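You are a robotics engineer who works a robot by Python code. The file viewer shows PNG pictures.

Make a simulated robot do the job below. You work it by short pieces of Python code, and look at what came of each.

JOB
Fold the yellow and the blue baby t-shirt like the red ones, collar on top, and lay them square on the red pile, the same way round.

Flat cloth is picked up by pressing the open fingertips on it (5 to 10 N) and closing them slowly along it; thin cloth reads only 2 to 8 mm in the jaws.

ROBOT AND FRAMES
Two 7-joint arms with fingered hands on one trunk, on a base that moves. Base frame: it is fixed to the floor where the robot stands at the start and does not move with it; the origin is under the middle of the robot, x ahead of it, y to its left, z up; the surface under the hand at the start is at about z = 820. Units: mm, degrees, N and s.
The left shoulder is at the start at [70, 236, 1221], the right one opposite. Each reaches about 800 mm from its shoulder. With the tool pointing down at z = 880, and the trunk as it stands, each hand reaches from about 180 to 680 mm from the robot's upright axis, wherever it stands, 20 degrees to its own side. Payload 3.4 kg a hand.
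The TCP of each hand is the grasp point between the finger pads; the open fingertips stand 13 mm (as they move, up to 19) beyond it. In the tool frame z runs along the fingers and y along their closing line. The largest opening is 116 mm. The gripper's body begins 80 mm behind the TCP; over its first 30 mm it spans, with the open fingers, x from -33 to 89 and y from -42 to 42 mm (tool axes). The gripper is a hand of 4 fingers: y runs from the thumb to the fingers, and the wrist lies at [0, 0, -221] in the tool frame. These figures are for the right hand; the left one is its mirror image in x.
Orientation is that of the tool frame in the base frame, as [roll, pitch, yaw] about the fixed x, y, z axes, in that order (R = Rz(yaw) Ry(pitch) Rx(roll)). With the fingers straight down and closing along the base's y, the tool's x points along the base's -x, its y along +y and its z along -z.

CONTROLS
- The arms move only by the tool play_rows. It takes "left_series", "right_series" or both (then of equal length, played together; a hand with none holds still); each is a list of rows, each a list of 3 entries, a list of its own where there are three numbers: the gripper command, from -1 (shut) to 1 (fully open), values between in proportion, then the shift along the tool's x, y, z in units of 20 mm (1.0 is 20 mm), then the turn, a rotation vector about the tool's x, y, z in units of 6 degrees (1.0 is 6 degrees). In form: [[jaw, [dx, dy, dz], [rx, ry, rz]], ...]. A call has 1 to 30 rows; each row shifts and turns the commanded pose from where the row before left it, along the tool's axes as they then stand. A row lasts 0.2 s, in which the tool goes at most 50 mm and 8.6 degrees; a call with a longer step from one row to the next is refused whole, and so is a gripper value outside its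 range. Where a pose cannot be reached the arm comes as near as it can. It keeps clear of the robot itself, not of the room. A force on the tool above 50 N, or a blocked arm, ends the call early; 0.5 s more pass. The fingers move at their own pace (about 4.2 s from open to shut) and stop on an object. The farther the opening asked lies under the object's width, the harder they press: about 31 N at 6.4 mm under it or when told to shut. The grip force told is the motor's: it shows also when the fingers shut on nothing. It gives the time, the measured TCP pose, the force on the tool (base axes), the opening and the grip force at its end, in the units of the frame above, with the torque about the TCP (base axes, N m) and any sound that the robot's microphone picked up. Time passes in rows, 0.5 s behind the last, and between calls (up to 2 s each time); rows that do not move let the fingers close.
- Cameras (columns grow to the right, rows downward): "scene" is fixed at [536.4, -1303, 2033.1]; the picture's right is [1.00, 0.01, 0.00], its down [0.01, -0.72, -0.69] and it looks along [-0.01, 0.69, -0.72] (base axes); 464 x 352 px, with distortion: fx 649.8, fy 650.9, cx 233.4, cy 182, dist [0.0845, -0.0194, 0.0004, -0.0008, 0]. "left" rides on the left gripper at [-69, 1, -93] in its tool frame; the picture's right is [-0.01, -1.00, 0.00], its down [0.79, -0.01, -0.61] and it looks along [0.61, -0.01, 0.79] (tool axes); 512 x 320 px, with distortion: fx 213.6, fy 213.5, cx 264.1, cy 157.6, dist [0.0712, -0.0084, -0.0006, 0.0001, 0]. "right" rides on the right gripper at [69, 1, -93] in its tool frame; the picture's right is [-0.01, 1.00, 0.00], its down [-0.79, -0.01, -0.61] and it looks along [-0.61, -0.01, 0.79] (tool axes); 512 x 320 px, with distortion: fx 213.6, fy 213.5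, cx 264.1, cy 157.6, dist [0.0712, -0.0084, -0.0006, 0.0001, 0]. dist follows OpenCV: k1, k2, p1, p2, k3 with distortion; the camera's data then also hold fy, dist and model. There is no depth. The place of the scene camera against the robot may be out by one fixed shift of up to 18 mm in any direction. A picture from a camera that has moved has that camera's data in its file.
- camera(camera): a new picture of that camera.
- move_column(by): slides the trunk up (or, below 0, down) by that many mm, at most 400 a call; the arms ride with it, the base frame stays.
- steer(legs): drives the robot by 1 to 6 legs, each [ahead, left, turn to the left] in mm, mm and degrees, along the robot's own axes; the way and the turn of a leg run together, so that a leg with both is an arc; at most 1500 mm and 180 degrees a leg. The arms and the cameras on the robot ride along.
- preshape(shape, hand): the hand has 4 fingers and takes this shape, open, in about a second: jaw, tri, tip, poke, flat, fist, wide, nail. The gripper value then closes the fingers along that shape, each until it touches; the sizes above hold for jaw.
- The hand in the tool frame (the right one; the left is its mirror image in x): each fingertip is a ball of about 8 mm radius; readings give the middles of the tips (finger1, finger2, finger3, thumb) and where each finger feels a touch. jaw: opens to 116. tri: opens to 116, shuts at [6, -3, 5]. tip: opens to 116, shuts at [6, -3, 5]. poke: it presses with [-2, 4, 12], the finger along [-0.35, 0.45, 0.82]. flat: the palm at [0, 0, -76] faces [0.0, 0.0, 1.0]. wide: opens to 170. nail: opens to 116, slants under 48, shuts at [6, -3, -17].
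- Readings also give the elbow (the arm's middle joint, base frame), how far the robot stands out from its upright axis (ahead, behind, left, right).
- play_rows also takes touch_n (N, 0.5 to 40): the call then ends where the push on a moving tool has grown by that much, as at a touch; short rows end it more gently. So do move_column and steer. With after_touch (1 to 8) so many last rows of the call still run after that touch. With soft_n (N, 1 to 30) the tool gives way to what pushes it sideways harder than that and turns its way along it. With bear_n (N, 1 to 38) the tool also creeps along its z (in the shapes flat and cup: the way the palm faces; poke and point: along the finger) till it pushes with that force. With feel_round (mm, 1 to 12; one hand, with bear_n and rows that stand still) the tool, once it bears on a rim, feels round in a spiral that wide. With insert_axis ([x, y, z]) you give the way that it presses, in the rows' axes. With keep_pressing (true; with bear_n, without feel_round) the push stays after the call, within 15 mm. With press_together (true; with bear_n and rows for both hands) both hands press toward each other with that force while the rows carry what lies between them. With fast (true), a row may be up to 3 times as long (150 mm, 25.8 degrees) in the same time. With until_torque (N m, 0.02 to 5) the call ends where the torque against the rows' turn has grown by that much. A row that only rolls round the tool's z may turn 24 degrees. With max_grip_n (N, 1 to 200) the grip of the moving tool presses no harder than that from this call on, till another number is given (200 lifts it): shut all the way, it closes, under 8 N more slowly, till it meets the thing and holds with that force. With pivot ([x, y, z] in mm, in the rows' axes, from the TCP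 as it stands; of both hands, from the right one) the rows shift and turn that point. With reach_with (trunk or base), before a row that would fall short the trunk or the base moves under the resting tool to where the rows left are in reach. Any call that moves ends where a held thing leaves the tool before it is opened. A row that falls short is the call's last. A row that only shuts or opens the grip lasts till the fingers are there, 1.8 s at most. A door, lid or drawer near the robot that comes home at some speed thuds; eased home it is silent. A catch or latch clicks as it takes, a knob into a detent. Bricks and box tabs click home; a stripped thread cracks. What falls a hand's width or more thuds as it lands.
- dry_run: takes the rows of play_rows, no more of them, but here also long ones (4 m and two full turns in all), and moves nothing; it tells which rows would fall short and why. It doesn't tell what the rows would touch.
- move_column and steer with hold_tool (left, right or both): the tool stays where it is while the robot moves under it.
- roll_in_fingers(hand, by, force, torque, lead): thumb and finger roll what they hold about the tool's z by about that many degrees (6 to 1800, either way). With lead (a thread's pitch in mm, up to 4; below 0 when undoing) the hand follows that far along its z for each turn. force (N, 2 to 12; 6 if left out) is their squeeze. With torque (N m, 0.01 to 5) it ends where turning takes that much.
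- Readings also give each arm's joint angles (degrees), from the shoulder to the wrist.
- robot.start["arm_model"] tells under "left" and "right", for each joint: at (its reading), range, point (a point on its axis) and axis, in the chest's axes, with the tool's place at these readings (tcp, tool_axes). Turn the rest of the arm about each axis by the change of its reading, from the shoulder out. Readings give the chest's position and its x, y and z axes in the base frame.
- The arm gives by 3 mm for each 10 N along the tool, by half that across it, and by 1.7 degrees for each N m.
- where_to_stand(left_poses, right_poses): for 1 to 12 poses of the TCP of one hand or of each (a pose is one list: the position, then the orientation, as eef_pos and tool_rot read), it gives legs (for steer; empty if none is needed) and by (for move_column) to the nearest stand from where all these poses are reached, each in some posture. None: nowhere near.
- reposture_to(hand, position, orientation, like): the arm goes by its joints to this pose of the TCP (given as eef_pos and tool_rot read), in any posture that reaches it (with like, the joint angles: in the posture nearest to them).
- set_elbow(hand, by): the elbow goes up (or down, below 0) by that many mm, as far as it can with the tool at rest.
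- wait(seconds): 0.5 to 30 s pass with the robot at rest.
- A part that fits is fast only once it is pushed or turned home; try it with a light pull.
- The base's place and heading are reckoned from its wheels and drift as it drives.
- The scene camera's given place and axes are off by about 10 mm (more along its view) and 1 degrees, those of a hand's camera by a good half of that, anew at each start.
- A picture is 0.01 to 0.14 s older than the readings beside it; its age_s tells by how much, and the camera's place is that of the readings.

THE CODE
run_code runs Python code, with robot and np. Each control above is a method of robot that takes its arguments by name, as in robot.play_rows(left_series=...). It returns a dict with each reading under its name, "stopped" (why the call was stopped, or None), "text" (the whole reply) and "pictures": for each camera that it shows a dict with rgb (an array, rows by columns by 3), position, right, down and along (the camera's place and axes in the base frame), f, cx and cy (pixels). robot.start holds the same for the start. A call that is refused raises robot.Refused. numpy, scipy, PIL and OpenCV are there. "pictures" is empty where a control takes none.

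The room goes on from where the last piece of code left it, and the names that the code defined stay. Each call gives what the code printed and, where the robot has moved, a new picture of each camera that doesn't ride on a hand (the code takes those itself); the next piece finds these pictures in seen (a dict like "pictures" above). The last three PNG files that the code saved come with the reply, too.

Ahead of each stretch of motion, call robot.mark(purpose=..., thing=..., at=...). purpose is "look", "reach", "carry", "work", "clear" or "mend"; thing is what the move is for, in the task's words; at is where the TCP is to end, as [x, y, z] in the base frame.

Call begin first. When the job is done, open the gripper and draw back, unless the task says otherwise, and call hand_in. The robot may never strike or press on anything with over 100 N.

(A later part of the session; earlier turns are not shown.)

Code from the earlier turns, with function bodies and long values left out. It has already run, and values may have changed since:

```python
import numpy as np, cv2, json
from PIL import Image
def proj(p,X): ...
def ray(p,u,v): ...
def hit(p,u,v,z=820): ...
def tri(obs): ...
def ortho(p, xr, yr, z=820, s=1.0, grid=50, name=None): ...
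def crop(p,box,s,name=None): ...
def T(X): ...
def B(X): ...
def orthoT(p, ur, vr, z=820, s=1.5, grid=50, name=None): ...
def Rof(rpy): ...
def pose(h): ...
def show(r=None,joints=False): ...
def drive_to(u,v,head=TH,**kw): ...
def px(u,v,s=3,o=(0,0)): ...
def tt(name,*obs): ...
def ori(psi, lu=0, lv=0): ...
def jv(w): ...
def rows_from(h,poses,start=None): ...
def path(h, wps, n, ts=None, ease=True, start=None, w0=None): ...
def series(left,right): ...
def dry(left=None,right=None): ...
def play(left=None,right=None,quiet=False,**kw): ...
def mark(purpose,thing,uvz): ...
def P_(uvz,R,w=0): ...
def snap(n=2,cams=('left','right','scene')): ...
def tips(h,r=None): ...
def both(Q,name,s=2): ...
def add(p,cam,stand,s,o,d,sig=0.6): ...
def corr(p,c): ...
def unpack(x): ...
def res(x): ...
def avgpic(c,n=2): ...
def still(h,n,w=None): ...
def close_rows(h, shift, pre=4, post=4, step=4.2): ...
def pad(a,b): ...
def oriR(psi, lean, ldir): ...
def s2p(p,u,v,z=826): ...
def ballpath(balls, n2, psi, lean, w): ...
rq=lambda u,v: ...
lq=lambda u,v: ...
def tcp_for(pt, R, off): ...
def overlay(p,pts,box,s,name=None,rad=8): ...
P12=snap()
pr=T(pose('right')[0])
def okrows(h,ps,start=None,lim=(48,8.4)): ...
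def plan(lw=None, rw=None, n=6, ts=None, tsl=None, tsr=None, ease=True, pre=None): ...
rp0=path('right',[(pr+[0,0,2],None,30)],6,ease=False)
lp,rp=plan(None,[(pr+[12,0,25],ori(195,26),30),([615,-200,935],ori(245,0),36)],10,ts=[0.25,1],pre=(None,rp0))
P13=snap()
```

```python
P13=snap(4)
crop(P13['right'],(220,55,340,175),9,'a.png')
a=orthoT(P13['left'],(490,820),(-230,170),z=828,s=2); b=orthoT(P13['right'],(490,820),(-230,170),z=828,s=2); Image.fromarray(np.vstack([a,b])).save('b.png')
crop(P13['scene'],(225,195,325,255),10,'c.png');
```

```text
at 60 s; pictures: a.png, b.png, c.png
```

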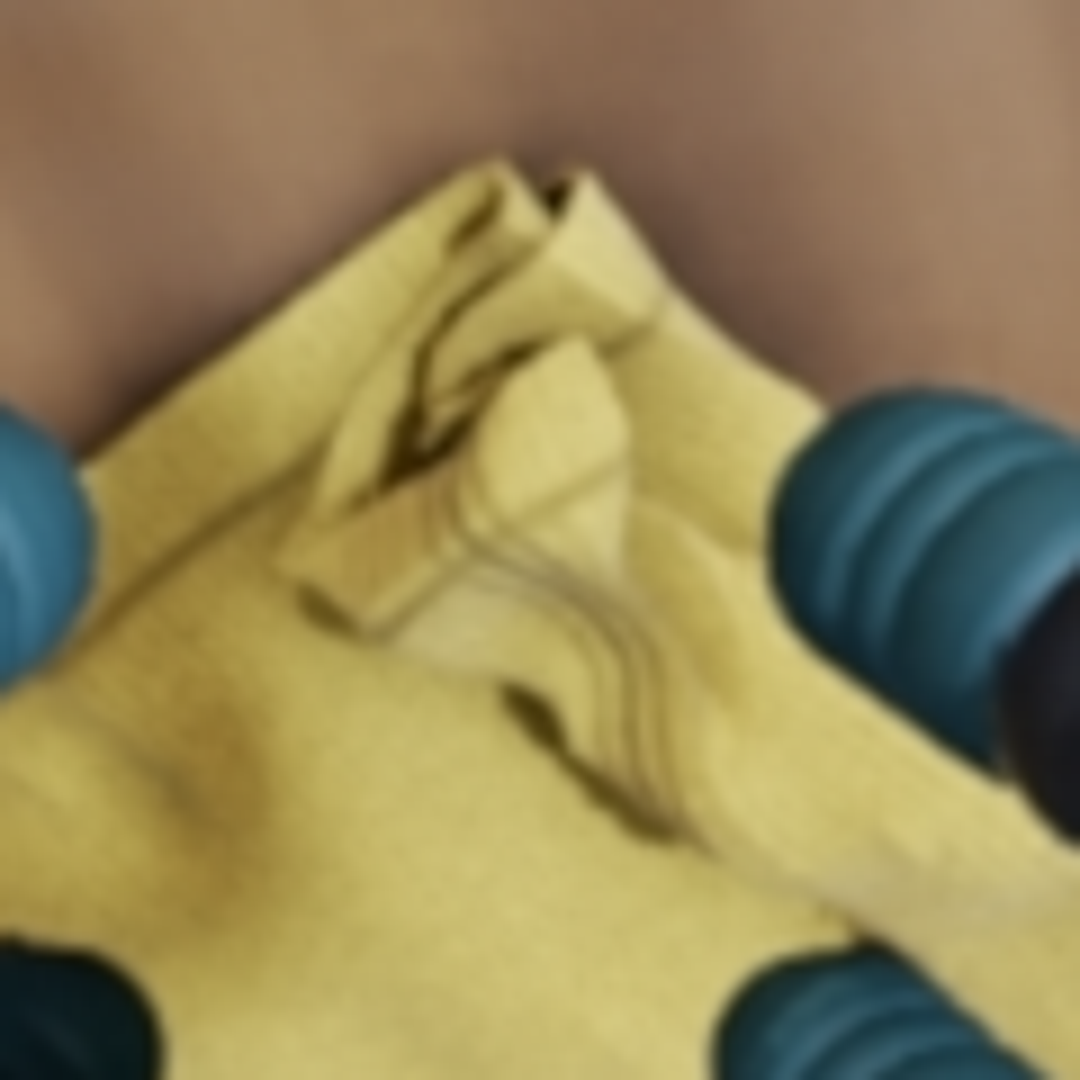

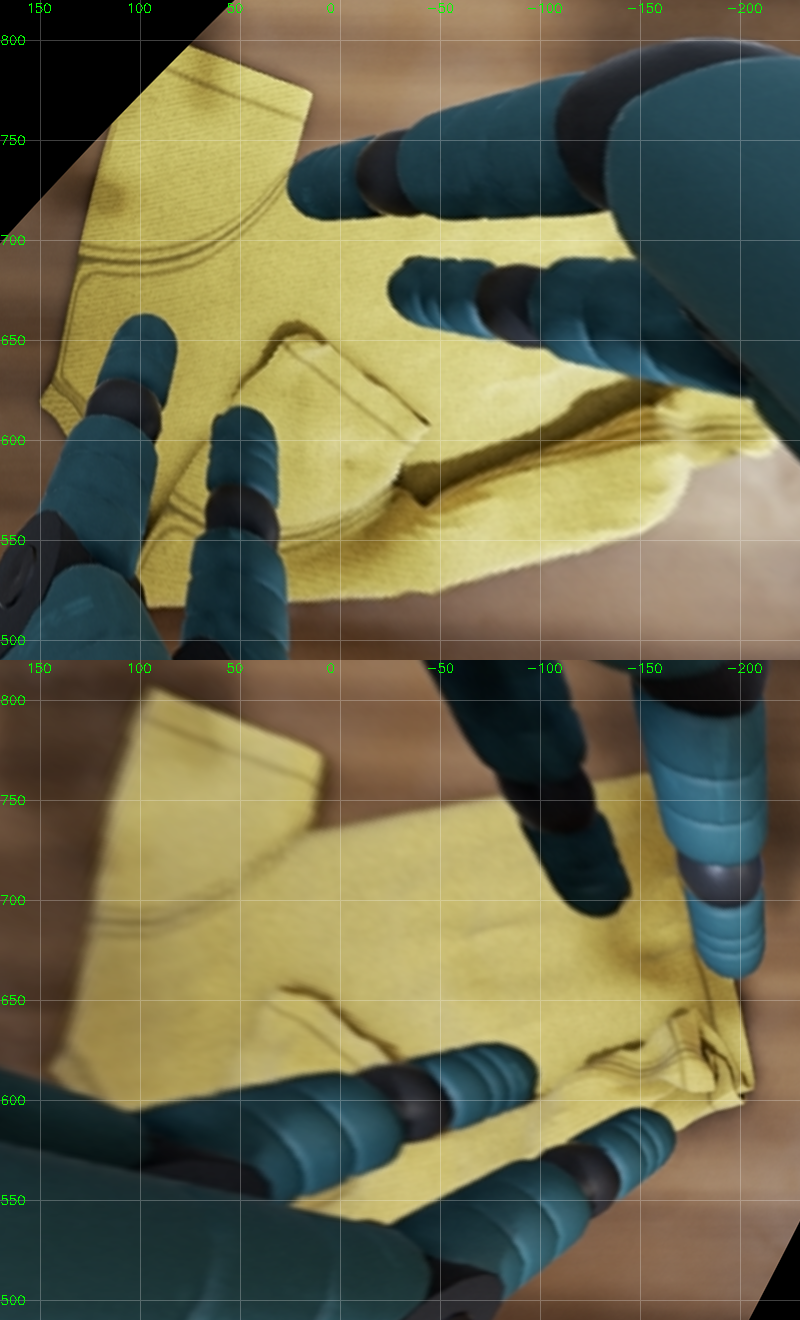

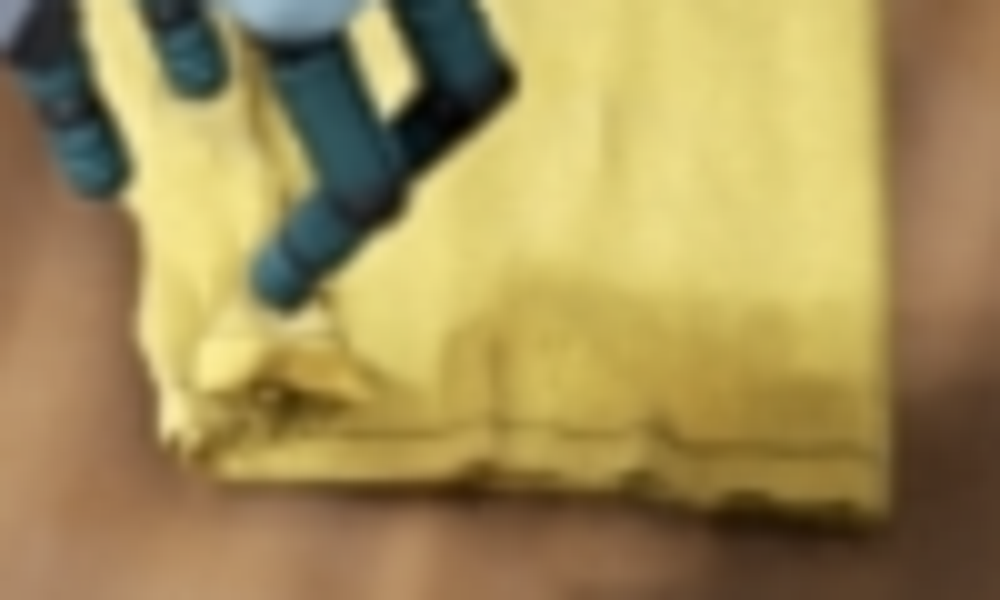

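```python
mark('mend','yellow t-shirt, reach the near cuff and hem seam to lay the side again',[622,-192,885])
lp,rp=plan([([622,8,885],ori(236),34)],[([622,-192,885],ori(280),36)],7)
play(lp,rp)
P14=snap(3); both(P14,'a.png'); crop(P14['right'],(200,60,340,200),8,'b.png'); crop(P14['left'],(170,40,340,210),7,'c.png');
```

```text
t 62.6 stopped None
left uvz [622.3   7.5 885.2] rpy [-180.     0.1 -123.8] F [ 0.2 -0.2  0.7] w 33.3 g 0.1 elbow [ 488.6  279.8 1153. ] 
right uvz [ 622.2 -192.1  885.1] rpy [179.8   0.  -80.2] F [ 0.3 -0.2  0.3] w 36.3 g 0.0 elbow [ 465.2 -447.  1170. ] 
left joints allow a turn about the tool's z of: [200.0, -140.0]
right joints allow a turn about the tool's z of: [120.0, -220.0]
at 63 s; pictures: scene, a.png, b.png, c.png
```

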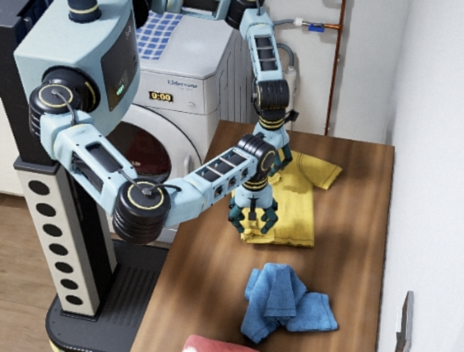

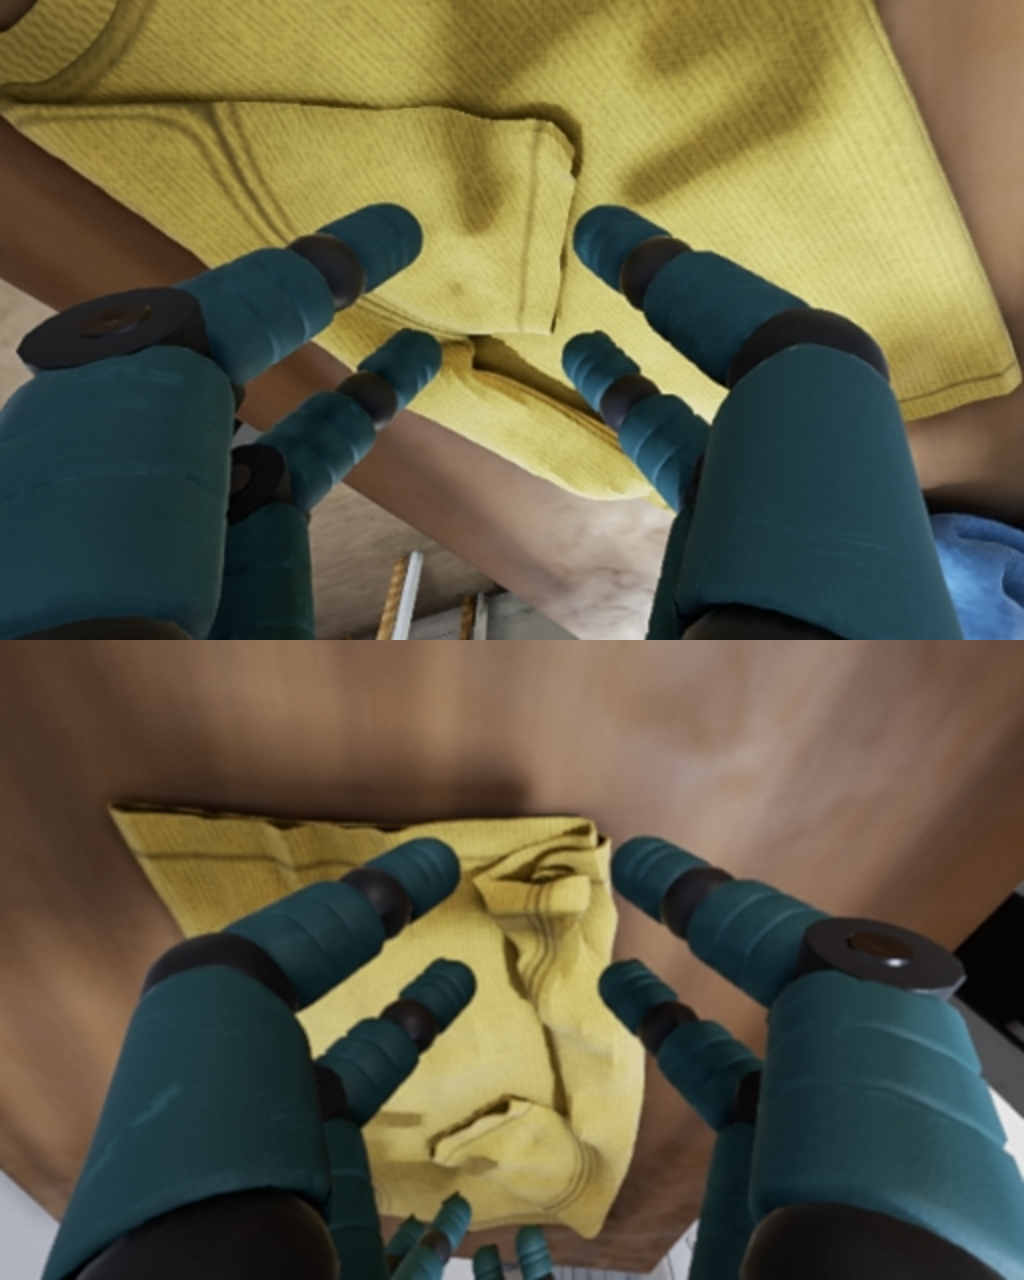

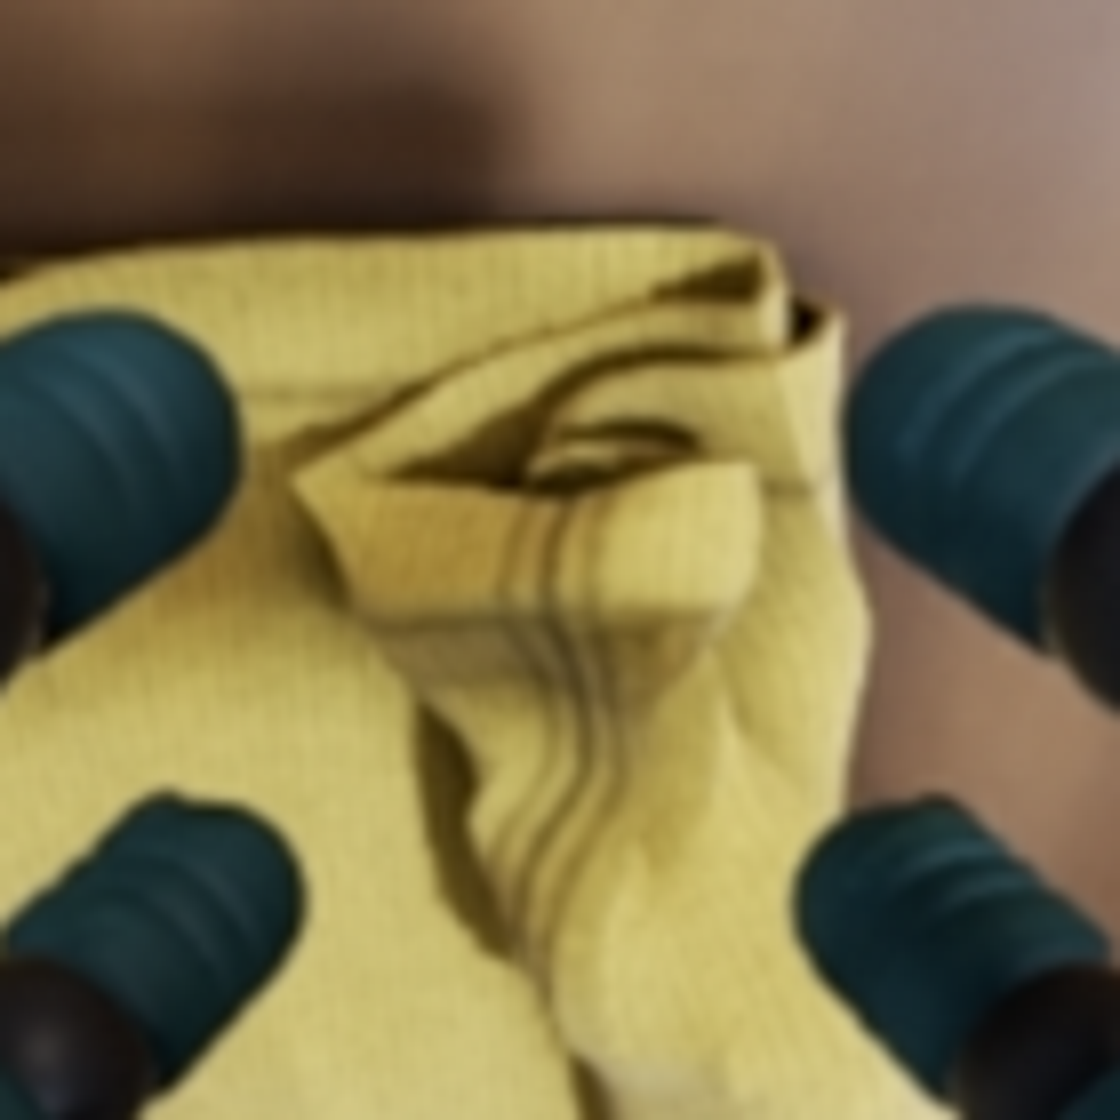

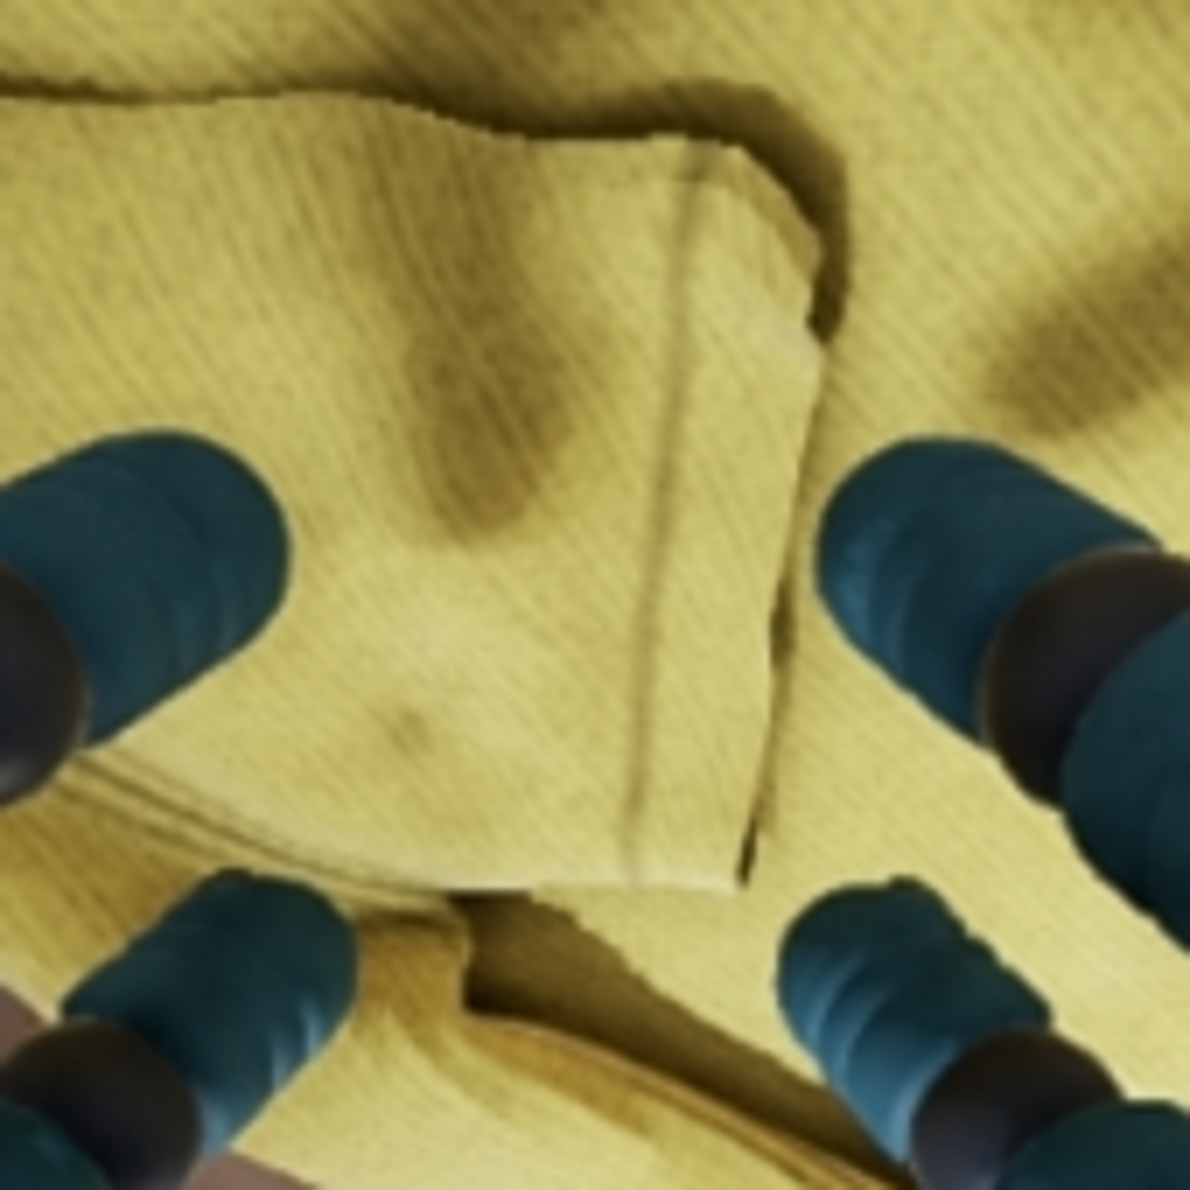

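```python
r14=lambda u,v:(P14['right'],px(u,v,8,(200,60))); r13=lambda u,v:(P13['right'],px(u,v,9,(220,55)))
l14=lambda u,v:(P14['left'],px(u,v,7,(170,40))); l12=lambda u,v:(P12['left'],px(u,v,6,(170,140)))
tt('seam edge',r14(565,497),r13(452,460)); tt('seam stitch',r14(548,620),r13(478,545)); tt('back tip',r14(293,478),r13(275,565)); tt('front tip',r14(757,465),r13(582,335)); tt('seam low',r14(520,945),r13(660,820)); tt('fold front',r14(838,312),r13(585,170)); tt('fold back',r14(765,238),r13(500,158))
tt('A',l14(742,148),l12(455,113)); tt('B',l14(740,888),l12(567,446)); tt('A2',l14(822,348),l12(527,190)); tt('stitchB',l14(630,880),l12(497,450)); tt('dimple',l14(405,728),l12(358,408))
tt('B',l14(740,888),(P14['right'],px(509,461,2))); tt('A',l14(742,148),(P14['right'],px(434,521,2)))
```

```text
seam edge [ 619.9 -186.8  843.6] [0.3 0.3]
seam stitch [ 620.  -180.6  852.6] [0.4 0.4]
back tip [ 643.9 -180.6  835.6] [0.2 0.2]
front tip [ 603.7 -191.8  841.5] [0. 0.]
seam low [ 615.9 -140.2  849.3] [0.3 0.3]
fold front [ 598.3 -203.   832.3] [0.3 0.3]
fold back [ 605.6 -206.9  828.8] [0. 0.]
A [652.9  28.7 832.7] [0.5 0.5]
B [610.1 -41.3 832.8] [0. 0.]
A2 [651.2  11.1 838.2] [0.3 0.3]
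stitchB [596.2 -36.6 825.4] [1. 1.]
dimple [588.1  -3.9 827. ] [0. 0.]
B [611.1 -41.8 831.9] [1.3 1.3]
A [652.7  28.4 832.9] [0.6 0.6]
at 63 s; pictures: none, as the robot has not moved
```

```python
nL=np.array([0.785,-0.62,0]); RL=oriR(232,3,142); RR=ori(276)
gL=np.array([627.8,2.6,839]); gR=np.array([621,-158.5,847.5])
mark('mend','yellow t-shirt, pinch the near cuff and the hem seam',gR)
lp,rp=plan([(gL,RL,30)],[(gR+[0,0,14],RR,46),(gR,RR,46)],7,tsr=[0.65,1])
lp+=[(lp[-1][0]-B(nL)*(30-max(w,4))/2,RL,w) for w in (30,30,26,22,17,13,0,0,0,0,0,0)]
rp+=[(rp[-1][0],RR,w) for w in (41,36,31,26,21,16,12,0,0,0,0,0)]
r=play(lp,rp); print(r['left_fingertips'],r['right_fingertips'])
P15=snap(); both(P15,'a.png')
```

```text
t 67.5 stopped None
left uvz [617.8  11.  838.7] rpy [-176.9   -0.1 -128.2] F [ 0.8 -0.5  0.6] w 13.7 g 31.1 elbow [ 478.8  286.8 1134. ] 
right uvz [ 620.3 -158.1  847.8] rpy [180.    0.  -83.8] F [ 0.  -0.1  0.1] w 13.9 g 31.0 elbow [ 478.  -417.4 1149. ] 
left joints allow a turn about the tool's z of: [200.0, -170.0]
right joints allow a turn about the tool's z of: [110.0, -230.0]
[[-18.1, 5.5, 0.1], [19.1, 5.0, 0.5], [18.9, -4.1, -0.4], [-18.9, -9.4, 2.3]] [[19.0, 3.9, 0.4], [-19.6, 4.6, 1.2], [-19.0, -2.9, 1.3], [19.3, -11.0, 2.7]]
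at 68 s; pictures: scene, a.png
```

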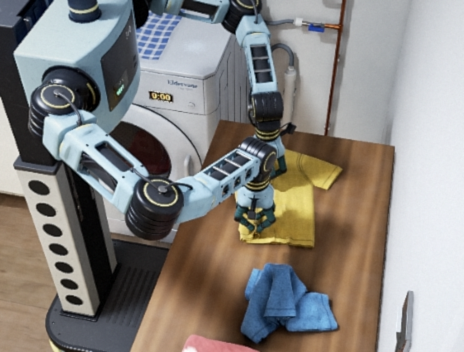

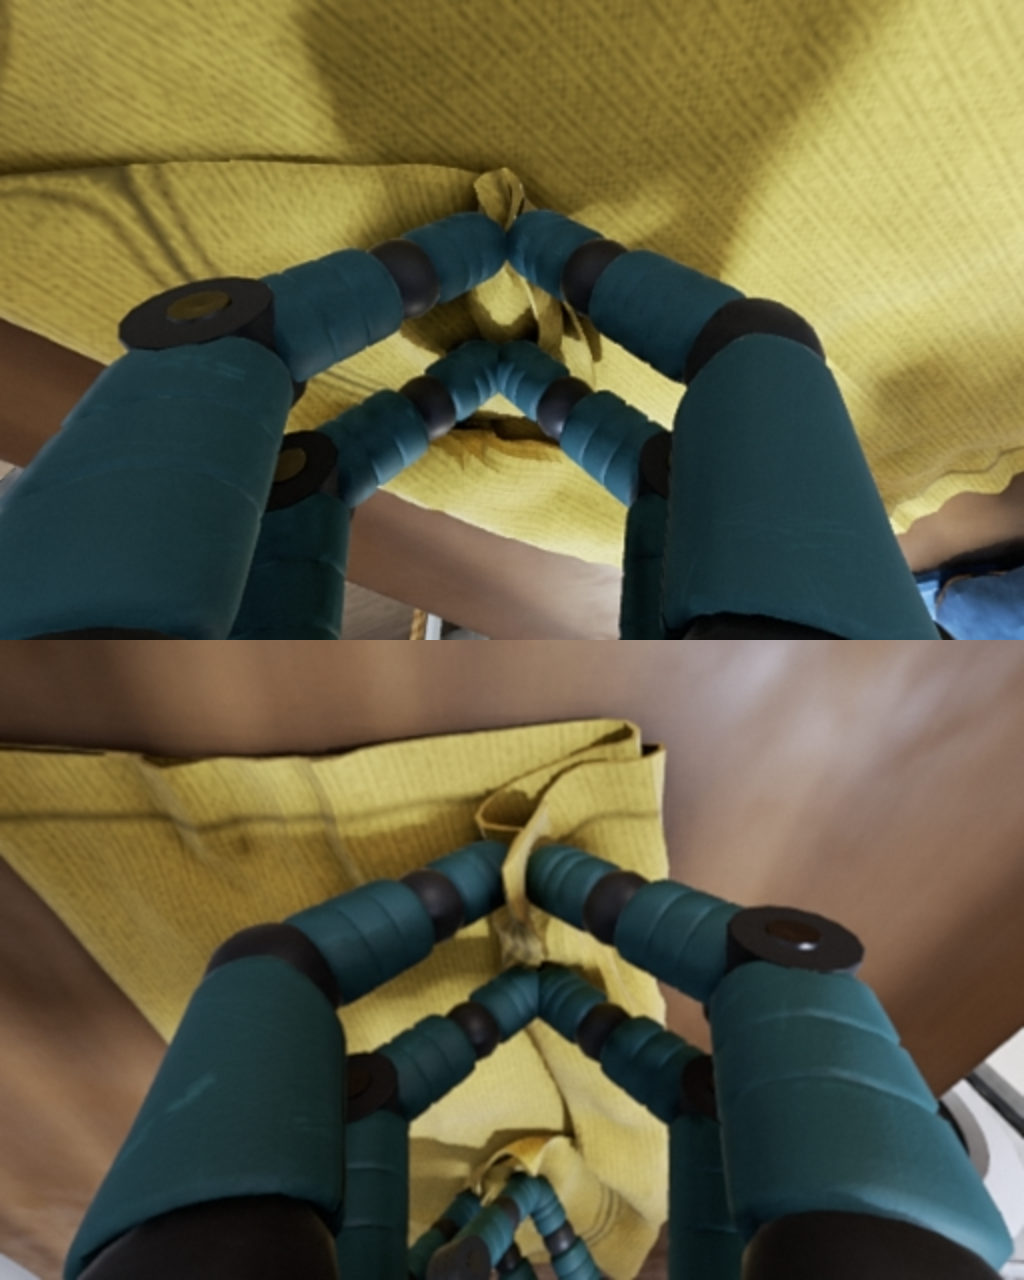

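```python
offL=[-19,0,1]; offR=[19,0,1]
WL=[([602,32,882],oriR(240,5,160)),([520,42,918],oriR(262,14,175)),([440,46,898],oriR(282,22,195)),([382,46,858],oriR(292,26,205))]
WR=[([614,-186,878],ori(275,-5)),([568,-196,893],ori(273,-15)),([508,-200,878],ori(271,-25)),([450,-200,850],ori(270,-30))]
wl=[(tcp_for(p,R,offL),R,0) for p,R in WL]; wr=[(tcp_for(p,R,offR),R,0) for p,R in WR]
lp,rp=plan(wl,wr,16,ts=[0.22,0.5,0.76,1]); r=dry(lp,rp)
if 'every row' in r['text']:
    mark('mend','yellow t-shirt, open the near side out and pull it straight',wr[-1][0])
    play(lp,rp)
    P16=snap(); both(P16,'a.png'); orthoT(P16['scene'],(400,850),(-250,220),z=826,s=2.6,name='b.png');
```

```text
left_series 16 max step 26.410205389702814 6.922093859044473
right_series 16 max step 19.433676144563623 3.2073163923426193
left hand would fall short: row 13, 14, 15, 16 (row 13: the arm would meet the robot's body; short by 9.0 mm and 1.0 degrees; the last pose is in reach with the trunk moved by 50.0 mm; with reach_with the robot looks for a place from which the rows are in reach)
right hand would fall short: row 13, 14, 16 (row 13: joint 4 at its end (1 is at the shoulder); short by 5.0 mm and 0.0 degrees; the last pose is in reach with the trunk moved by 50.0 mm; with reach_with the robot looks for a place from which the rows are in reach)
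left fingertips at the last pose, as now bent (base frame): [[378.0, -40.0, 856.0], [384.0, -77.0, 856.0], [392.0, -76.0, 859.0], [391.0, -38.0, 861.0]]
right fingertips at the last pose, as now bent (base frame): [[392.0, -293.0, 849.0], [400.0, -256.0, 847.0], [407.0, -257.0, 852.0], [405.0, -296.0, 855.0]]
at 68 s; pictures: scene
```

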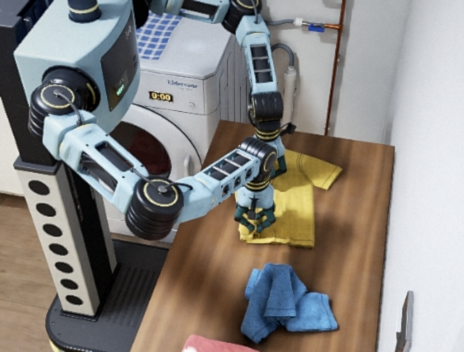

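```python
WL=[([602,32,882],oriR(240,3,160)),([520,42,918],oriR(262,4,175)),([440,46,898],oriR(280,3,195)),([384,46,860],oriR(290,0,205))]
WR=[([614,-186,878],ori(275,-4)),([568,-196,893],ori(273,-10)),([508,-200,878],ori(271,-13)),([450,-200,852],ori(270,-13))]
wl=[(tcp_for(p,R,offL),R,0) for p,R in WL]; wr=[(tcp_for(p,R,offR),R,0) for p,R in WR]
lp,rp=plan(wl,wr,16,ts=[0.22,0.5,0.76,1]); r=dry(lp,rp)
if 'every row' in r['text']:
    mark('mend','yellow t-shirt, open the near side out and pull it straight',wr[-1][0])
    play(lp,rp)
    P16=snap(); both(P16,'a.png'); orthoT(P16['scene'],(400,850),(-250,220),z=826,s=2.6,name='b.png');
```

```text
left_series 16 max step 26.371841739331828 6.429166808974638
right_series 16 max step 19.40674476818993 1.8470209041778483
every row is in reach
left fingertips at the last pose, as now bent (base frame): [[380.0, -40.0, 861.0], [385.0, -78.0, 861.0], [394.0, -77.0, 861.0], [394.0, -38.0, 859.0]]
right fingertips at the last pose, as now bent (base frame): [[391.0, -293.0, 852.0], [399.0, -255.0, 851.0], [408.0, -257.0, 853.0], [406.0, -296.0, 853.0]]
t 72.1 stopped None
left uvz [390.7  27.6 860.3] rpy [-179.9    0.1  -70. ] F [ 0.5 -0.5  0.6] w 13.3 g 30.9 elbow [ 440.   327.3 1099.9] 
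right uvz [ 450.  -180.5  853. ] rpy [-167.1    0.1  -89.8] F [1.3 0.1 0. ] w 13.9 g 31.5 elbow [ 424.1 -478.7 1131. ] 
left joints allow a turn about the tool's z of: [340.0, -80.0]
right joints allow a turn about the tool's z of: [100.0, -300.0]
at 72 s; pictures: scene, a.png, b.png
```

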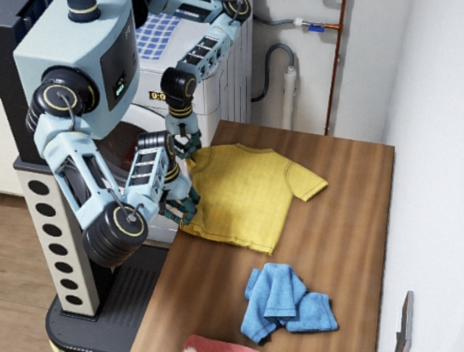

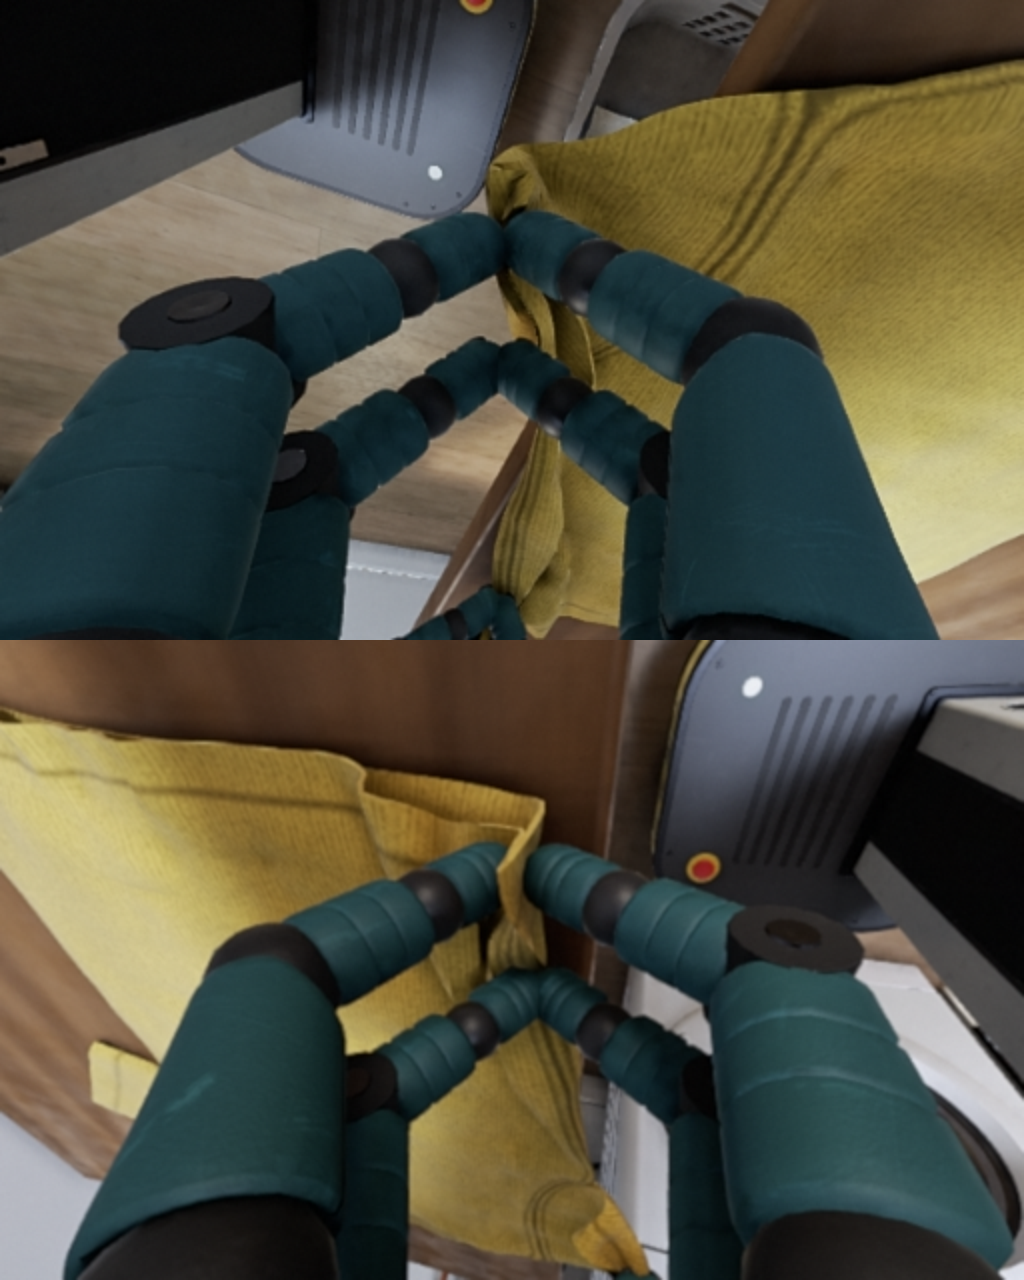

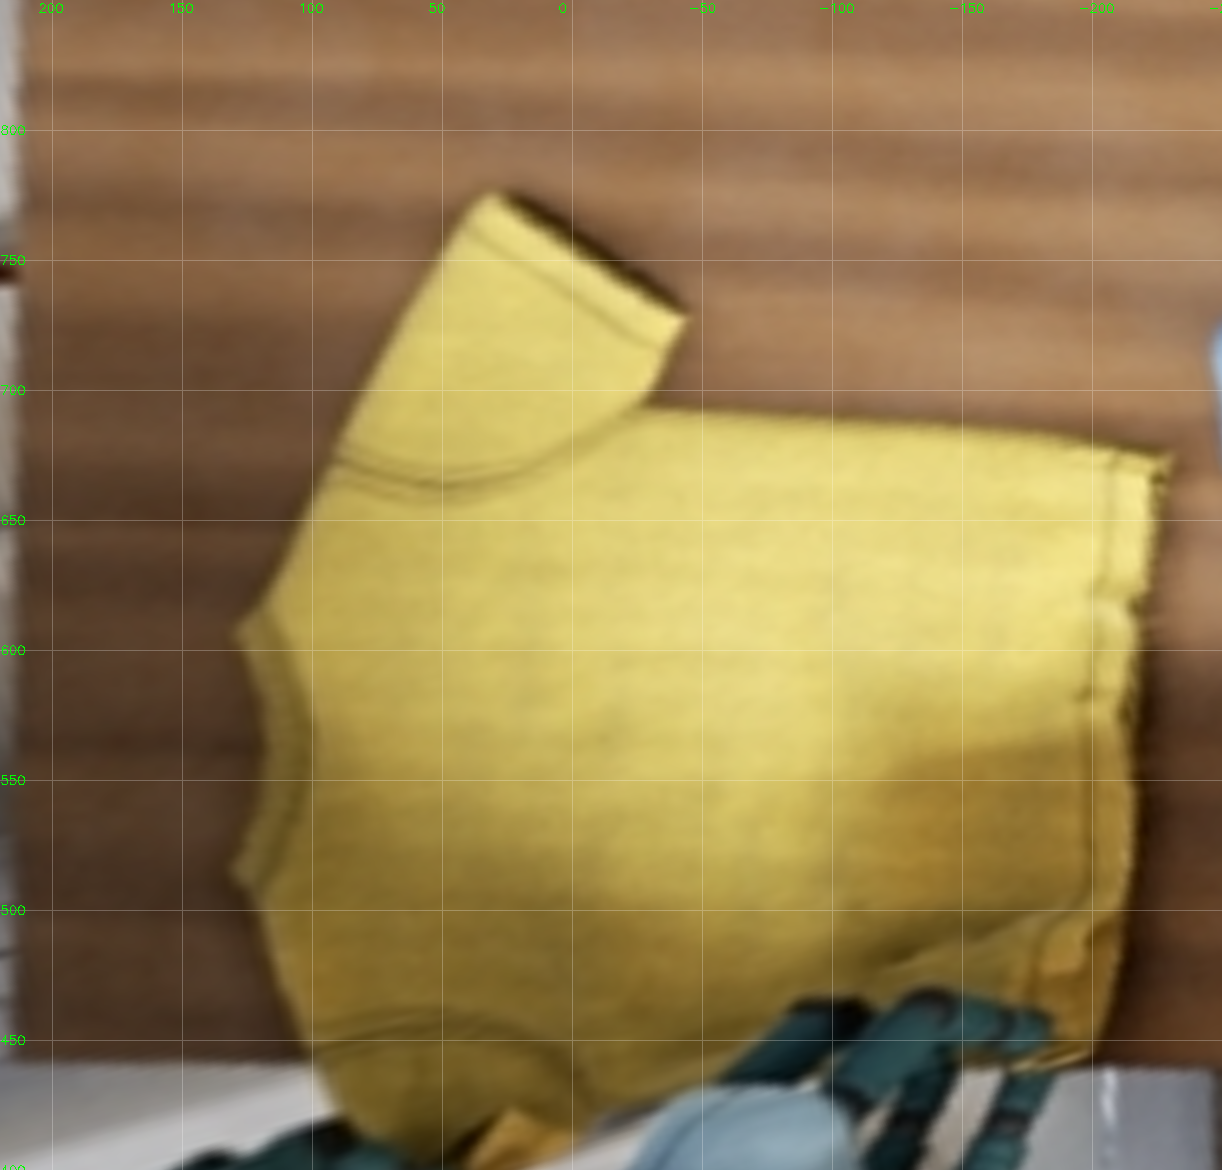

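```python
WL=[([424,44,893],oriR(282,2,10)),([486,43,910],oriR(268,6,0)),([554,42,888],oriR(252,12,-15)),([597,41,842],oriR(240,16,-30))]
WR=[([457,-199,858],ori(269,0)),([473,-199,860],ori(268,14)),([491,-199,854],ori(268,28)),([507,-200,842],ori(268,40))]
wl=[(tcp_for(p,R,offL),R,0) for p,R in WL]; wr=[(tcp_for(p,R,offR),R,0) for p,R in WR]
lp,rp=plan(wl,wr,15,ts=[0.24,0.5,0.76,1]); r=dry(lp,rp)
if 'every row' in r['text']:
    mark('work','yellow t-shirt, fold the near side in',wl[-1][0])
    play(lp,rp)
    P17=snap(); both(P17,'a.png'); orthoT(P17['scene'],(400,850),(-250,220),z=826,s=2.6,name='b.png');
```

```text
left_series 15 max step 22.92481214234229 5.662124532118089
right_series 15 max step 6.398749238134979 4.713993470467397
every row is in reach
left fingertips at the last pose, as now bent (base frame): [[587.0, -87.0, 844.0], [562.0, -116.0, 845.0], [569.0, -121.0, 842.0], [598.0, -96.0, 839.0]]
right fingertips at the last pose, as now bent (base frame): [[448.0, -306.0, 845.0], [456.0, -269.0, 844.0], [463.0, -271.0, 839.0], [459.0, -308.0, 834.0]]
t 75.7 stopped None
left uvz [587.5  24.4 843. ] rpy [ 164.1   -0.2 -119.8] F [ 0.4 -0.2  1.7] w 13.0 g 31.1 elbow [ 489.6  252.4 1129. ] 
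right uvz [ 508.1 -180.9  842.6] rpy [140.1  -1.1 -91.6] F [-0.4 -1.2 -0.2] w 13.7 g 30.8 elbow [ 471.8 -407.6 1119. ] 
left joints allow a turn about the tool's z of: [200.0, -140.0]
right joints allow a turn about the tool's z of: [120.0, -220.0]
at 76 s; pictures: scene, a.png, b.png
```

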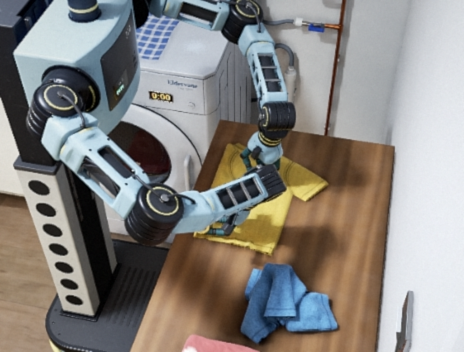

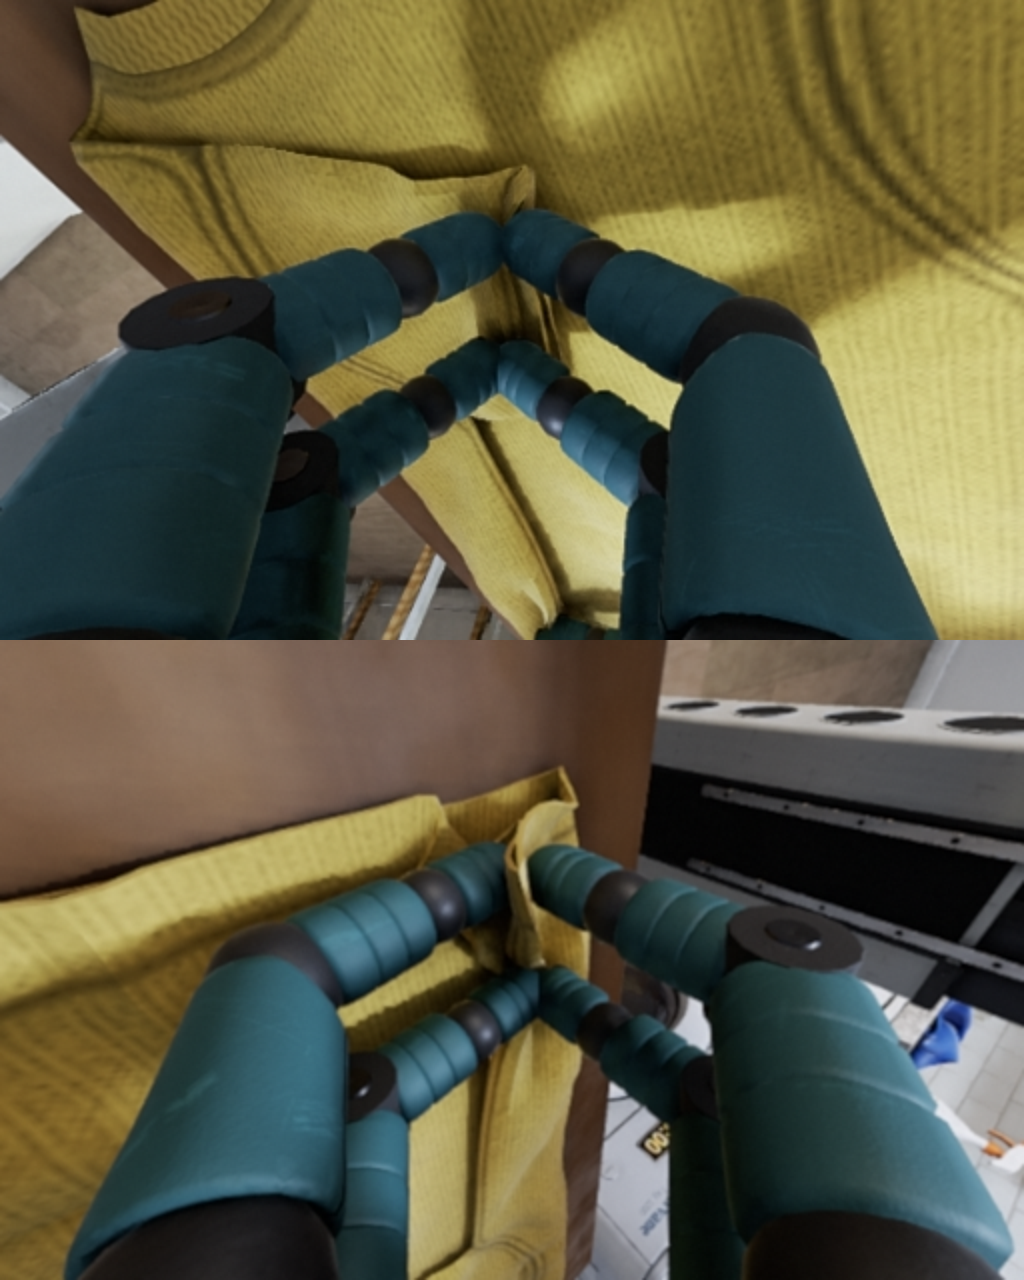

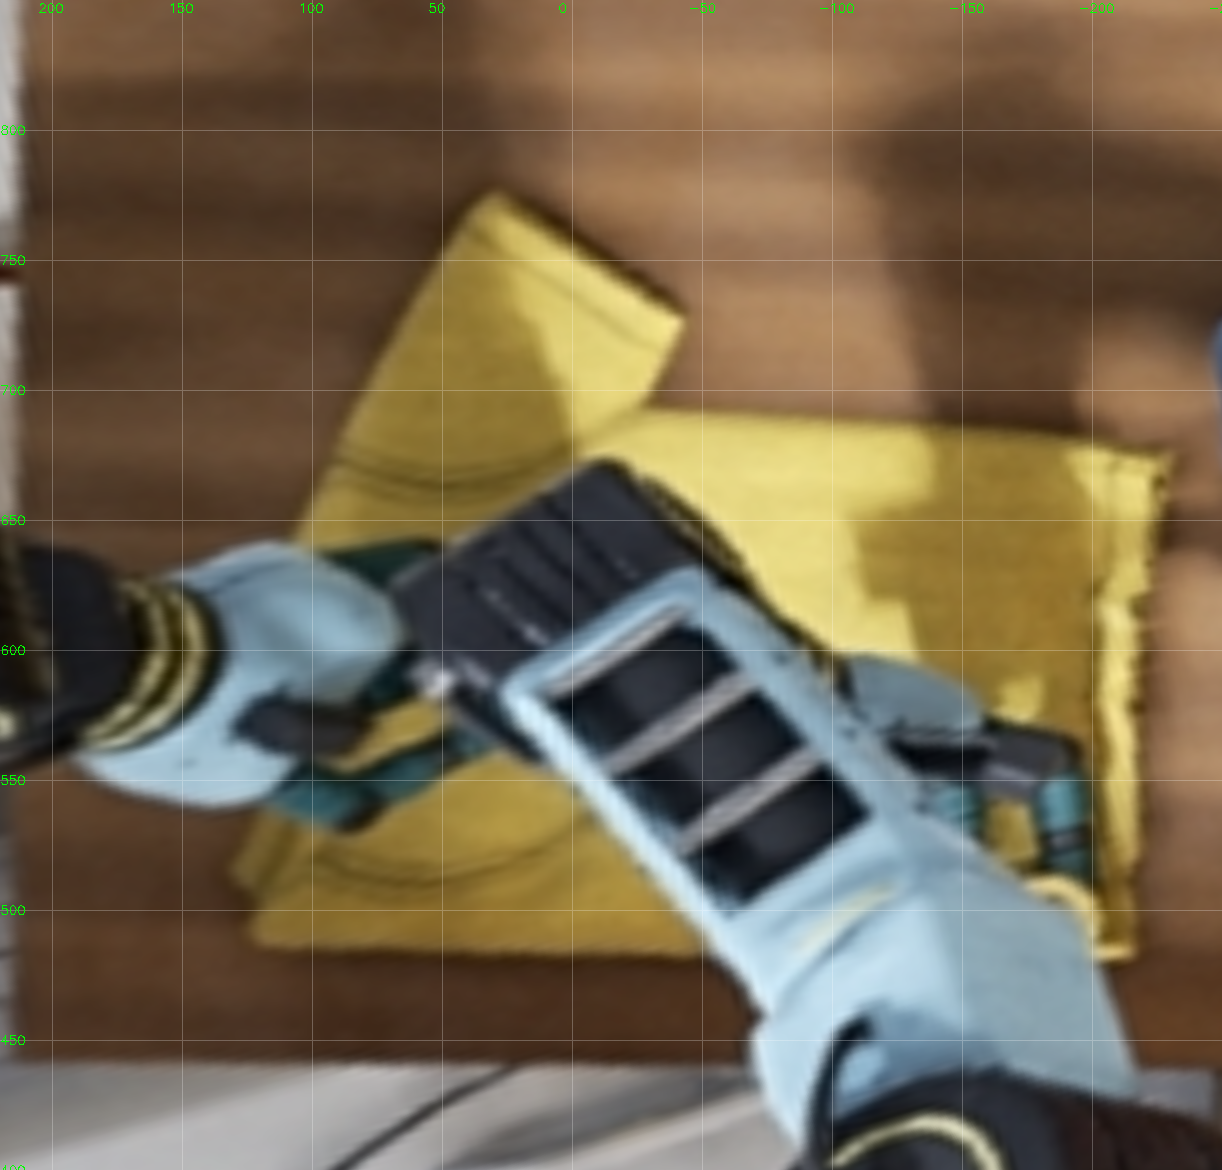

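```python
pl=T(pose('left')[0]); pr=T(pose('right')[0])
mark('clear','yellow t-shirt, near side',pl+[10,-4,40])
l0=path('left',[(pl+[0,0,2],None,20)],5,ease=False); r0=path('right',[(pr+[2,0,6],None,20)],5,ease=False)
RL=oriR(148,14,148); RR=oriR(357,6,177)
gl=np.array([751.5,3.6,831.]); gr=np.array([675,-197,831.])
tl=tcp_for(gl,RL,[19,0,5]); tr=tcp_for(gr,RR,[-19,0,5]); print(tl,tr)
lp,rp=plan([(pl+[10,-4,36],oriR(232,10,-30),24),(tl+[0,0,48],RL,32)],[(pr+[16,0,36],ori(275,28),24),(tr+[0,0,48],RR,32)],14,ts=[0.22,1],pre=(l0,r0))
r=dry(lp,rp)
if 'every row' in r['text']:
    play(lp[:9],rp[:9],quiet=True) if False else None
    mark('reach','yellow t-shirt, far cuff and far hem corner',tl+[0,0,48])
    play(lp,rp)
    P18=snap(); both(P18,'a.png'); orthoT(P18['scene'],(400,850),(-300,170),z=826,s=2.6,name='b.png');
    a=orthoT(P18['left'],(450,800),(-280,150),z=826,s=2); b=orthoT(P18['right'],(450,800),(-280,150),z=826,s=2); Image.fromarray(np.vstack([a,b])).save('c.png')
```

```text
[766.1  -5.5 840.4] [ 693.3 -198.   838. ]
left_series 23 max step 17.354672170606467 8.094770675765378
right_series 23 max step 16.88439097870524 8.164262291851978
every row is in reach
left fingertips at the last pose, as now bent (base frame): [[764.0, -183.0, 893.0], [737.0, -157.0, 885.0], [730.0, -163.0, 885.0], [754.0, -192.0, 893.0]]
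right fingertips at the last pose, as now bent (base frame): [[650.0, -355.0, 888.0], [613.0, -345.0, 883.0], [616.0, -337.0, 883.0], [653.0, -340.0, 886.0]]
t 81.1 stopped None
left uvz [766.9  -6.1 889. ] rpy [-179.7   14.   148. ] F [ 0.   0.  -0.2] w 31.3 g 0.0 elbow [ 504.2  233.1 1162. ] 
right uvz [ 692.8 -199.1  886.1] rpy [179.7  -6.1  -3.1] F [-0.4 -0.2  0.1] w 29.2 g 0.1 elbow [ 478.3 -427.6 1175. ] 
left joints allow a turn about the tool's z of: [100.0, -250.0]
right joints allow a turn about the tool's z of: [230.0, -140.0]
at 81 s; pictures: scene, a.png, b.png, c.png
```

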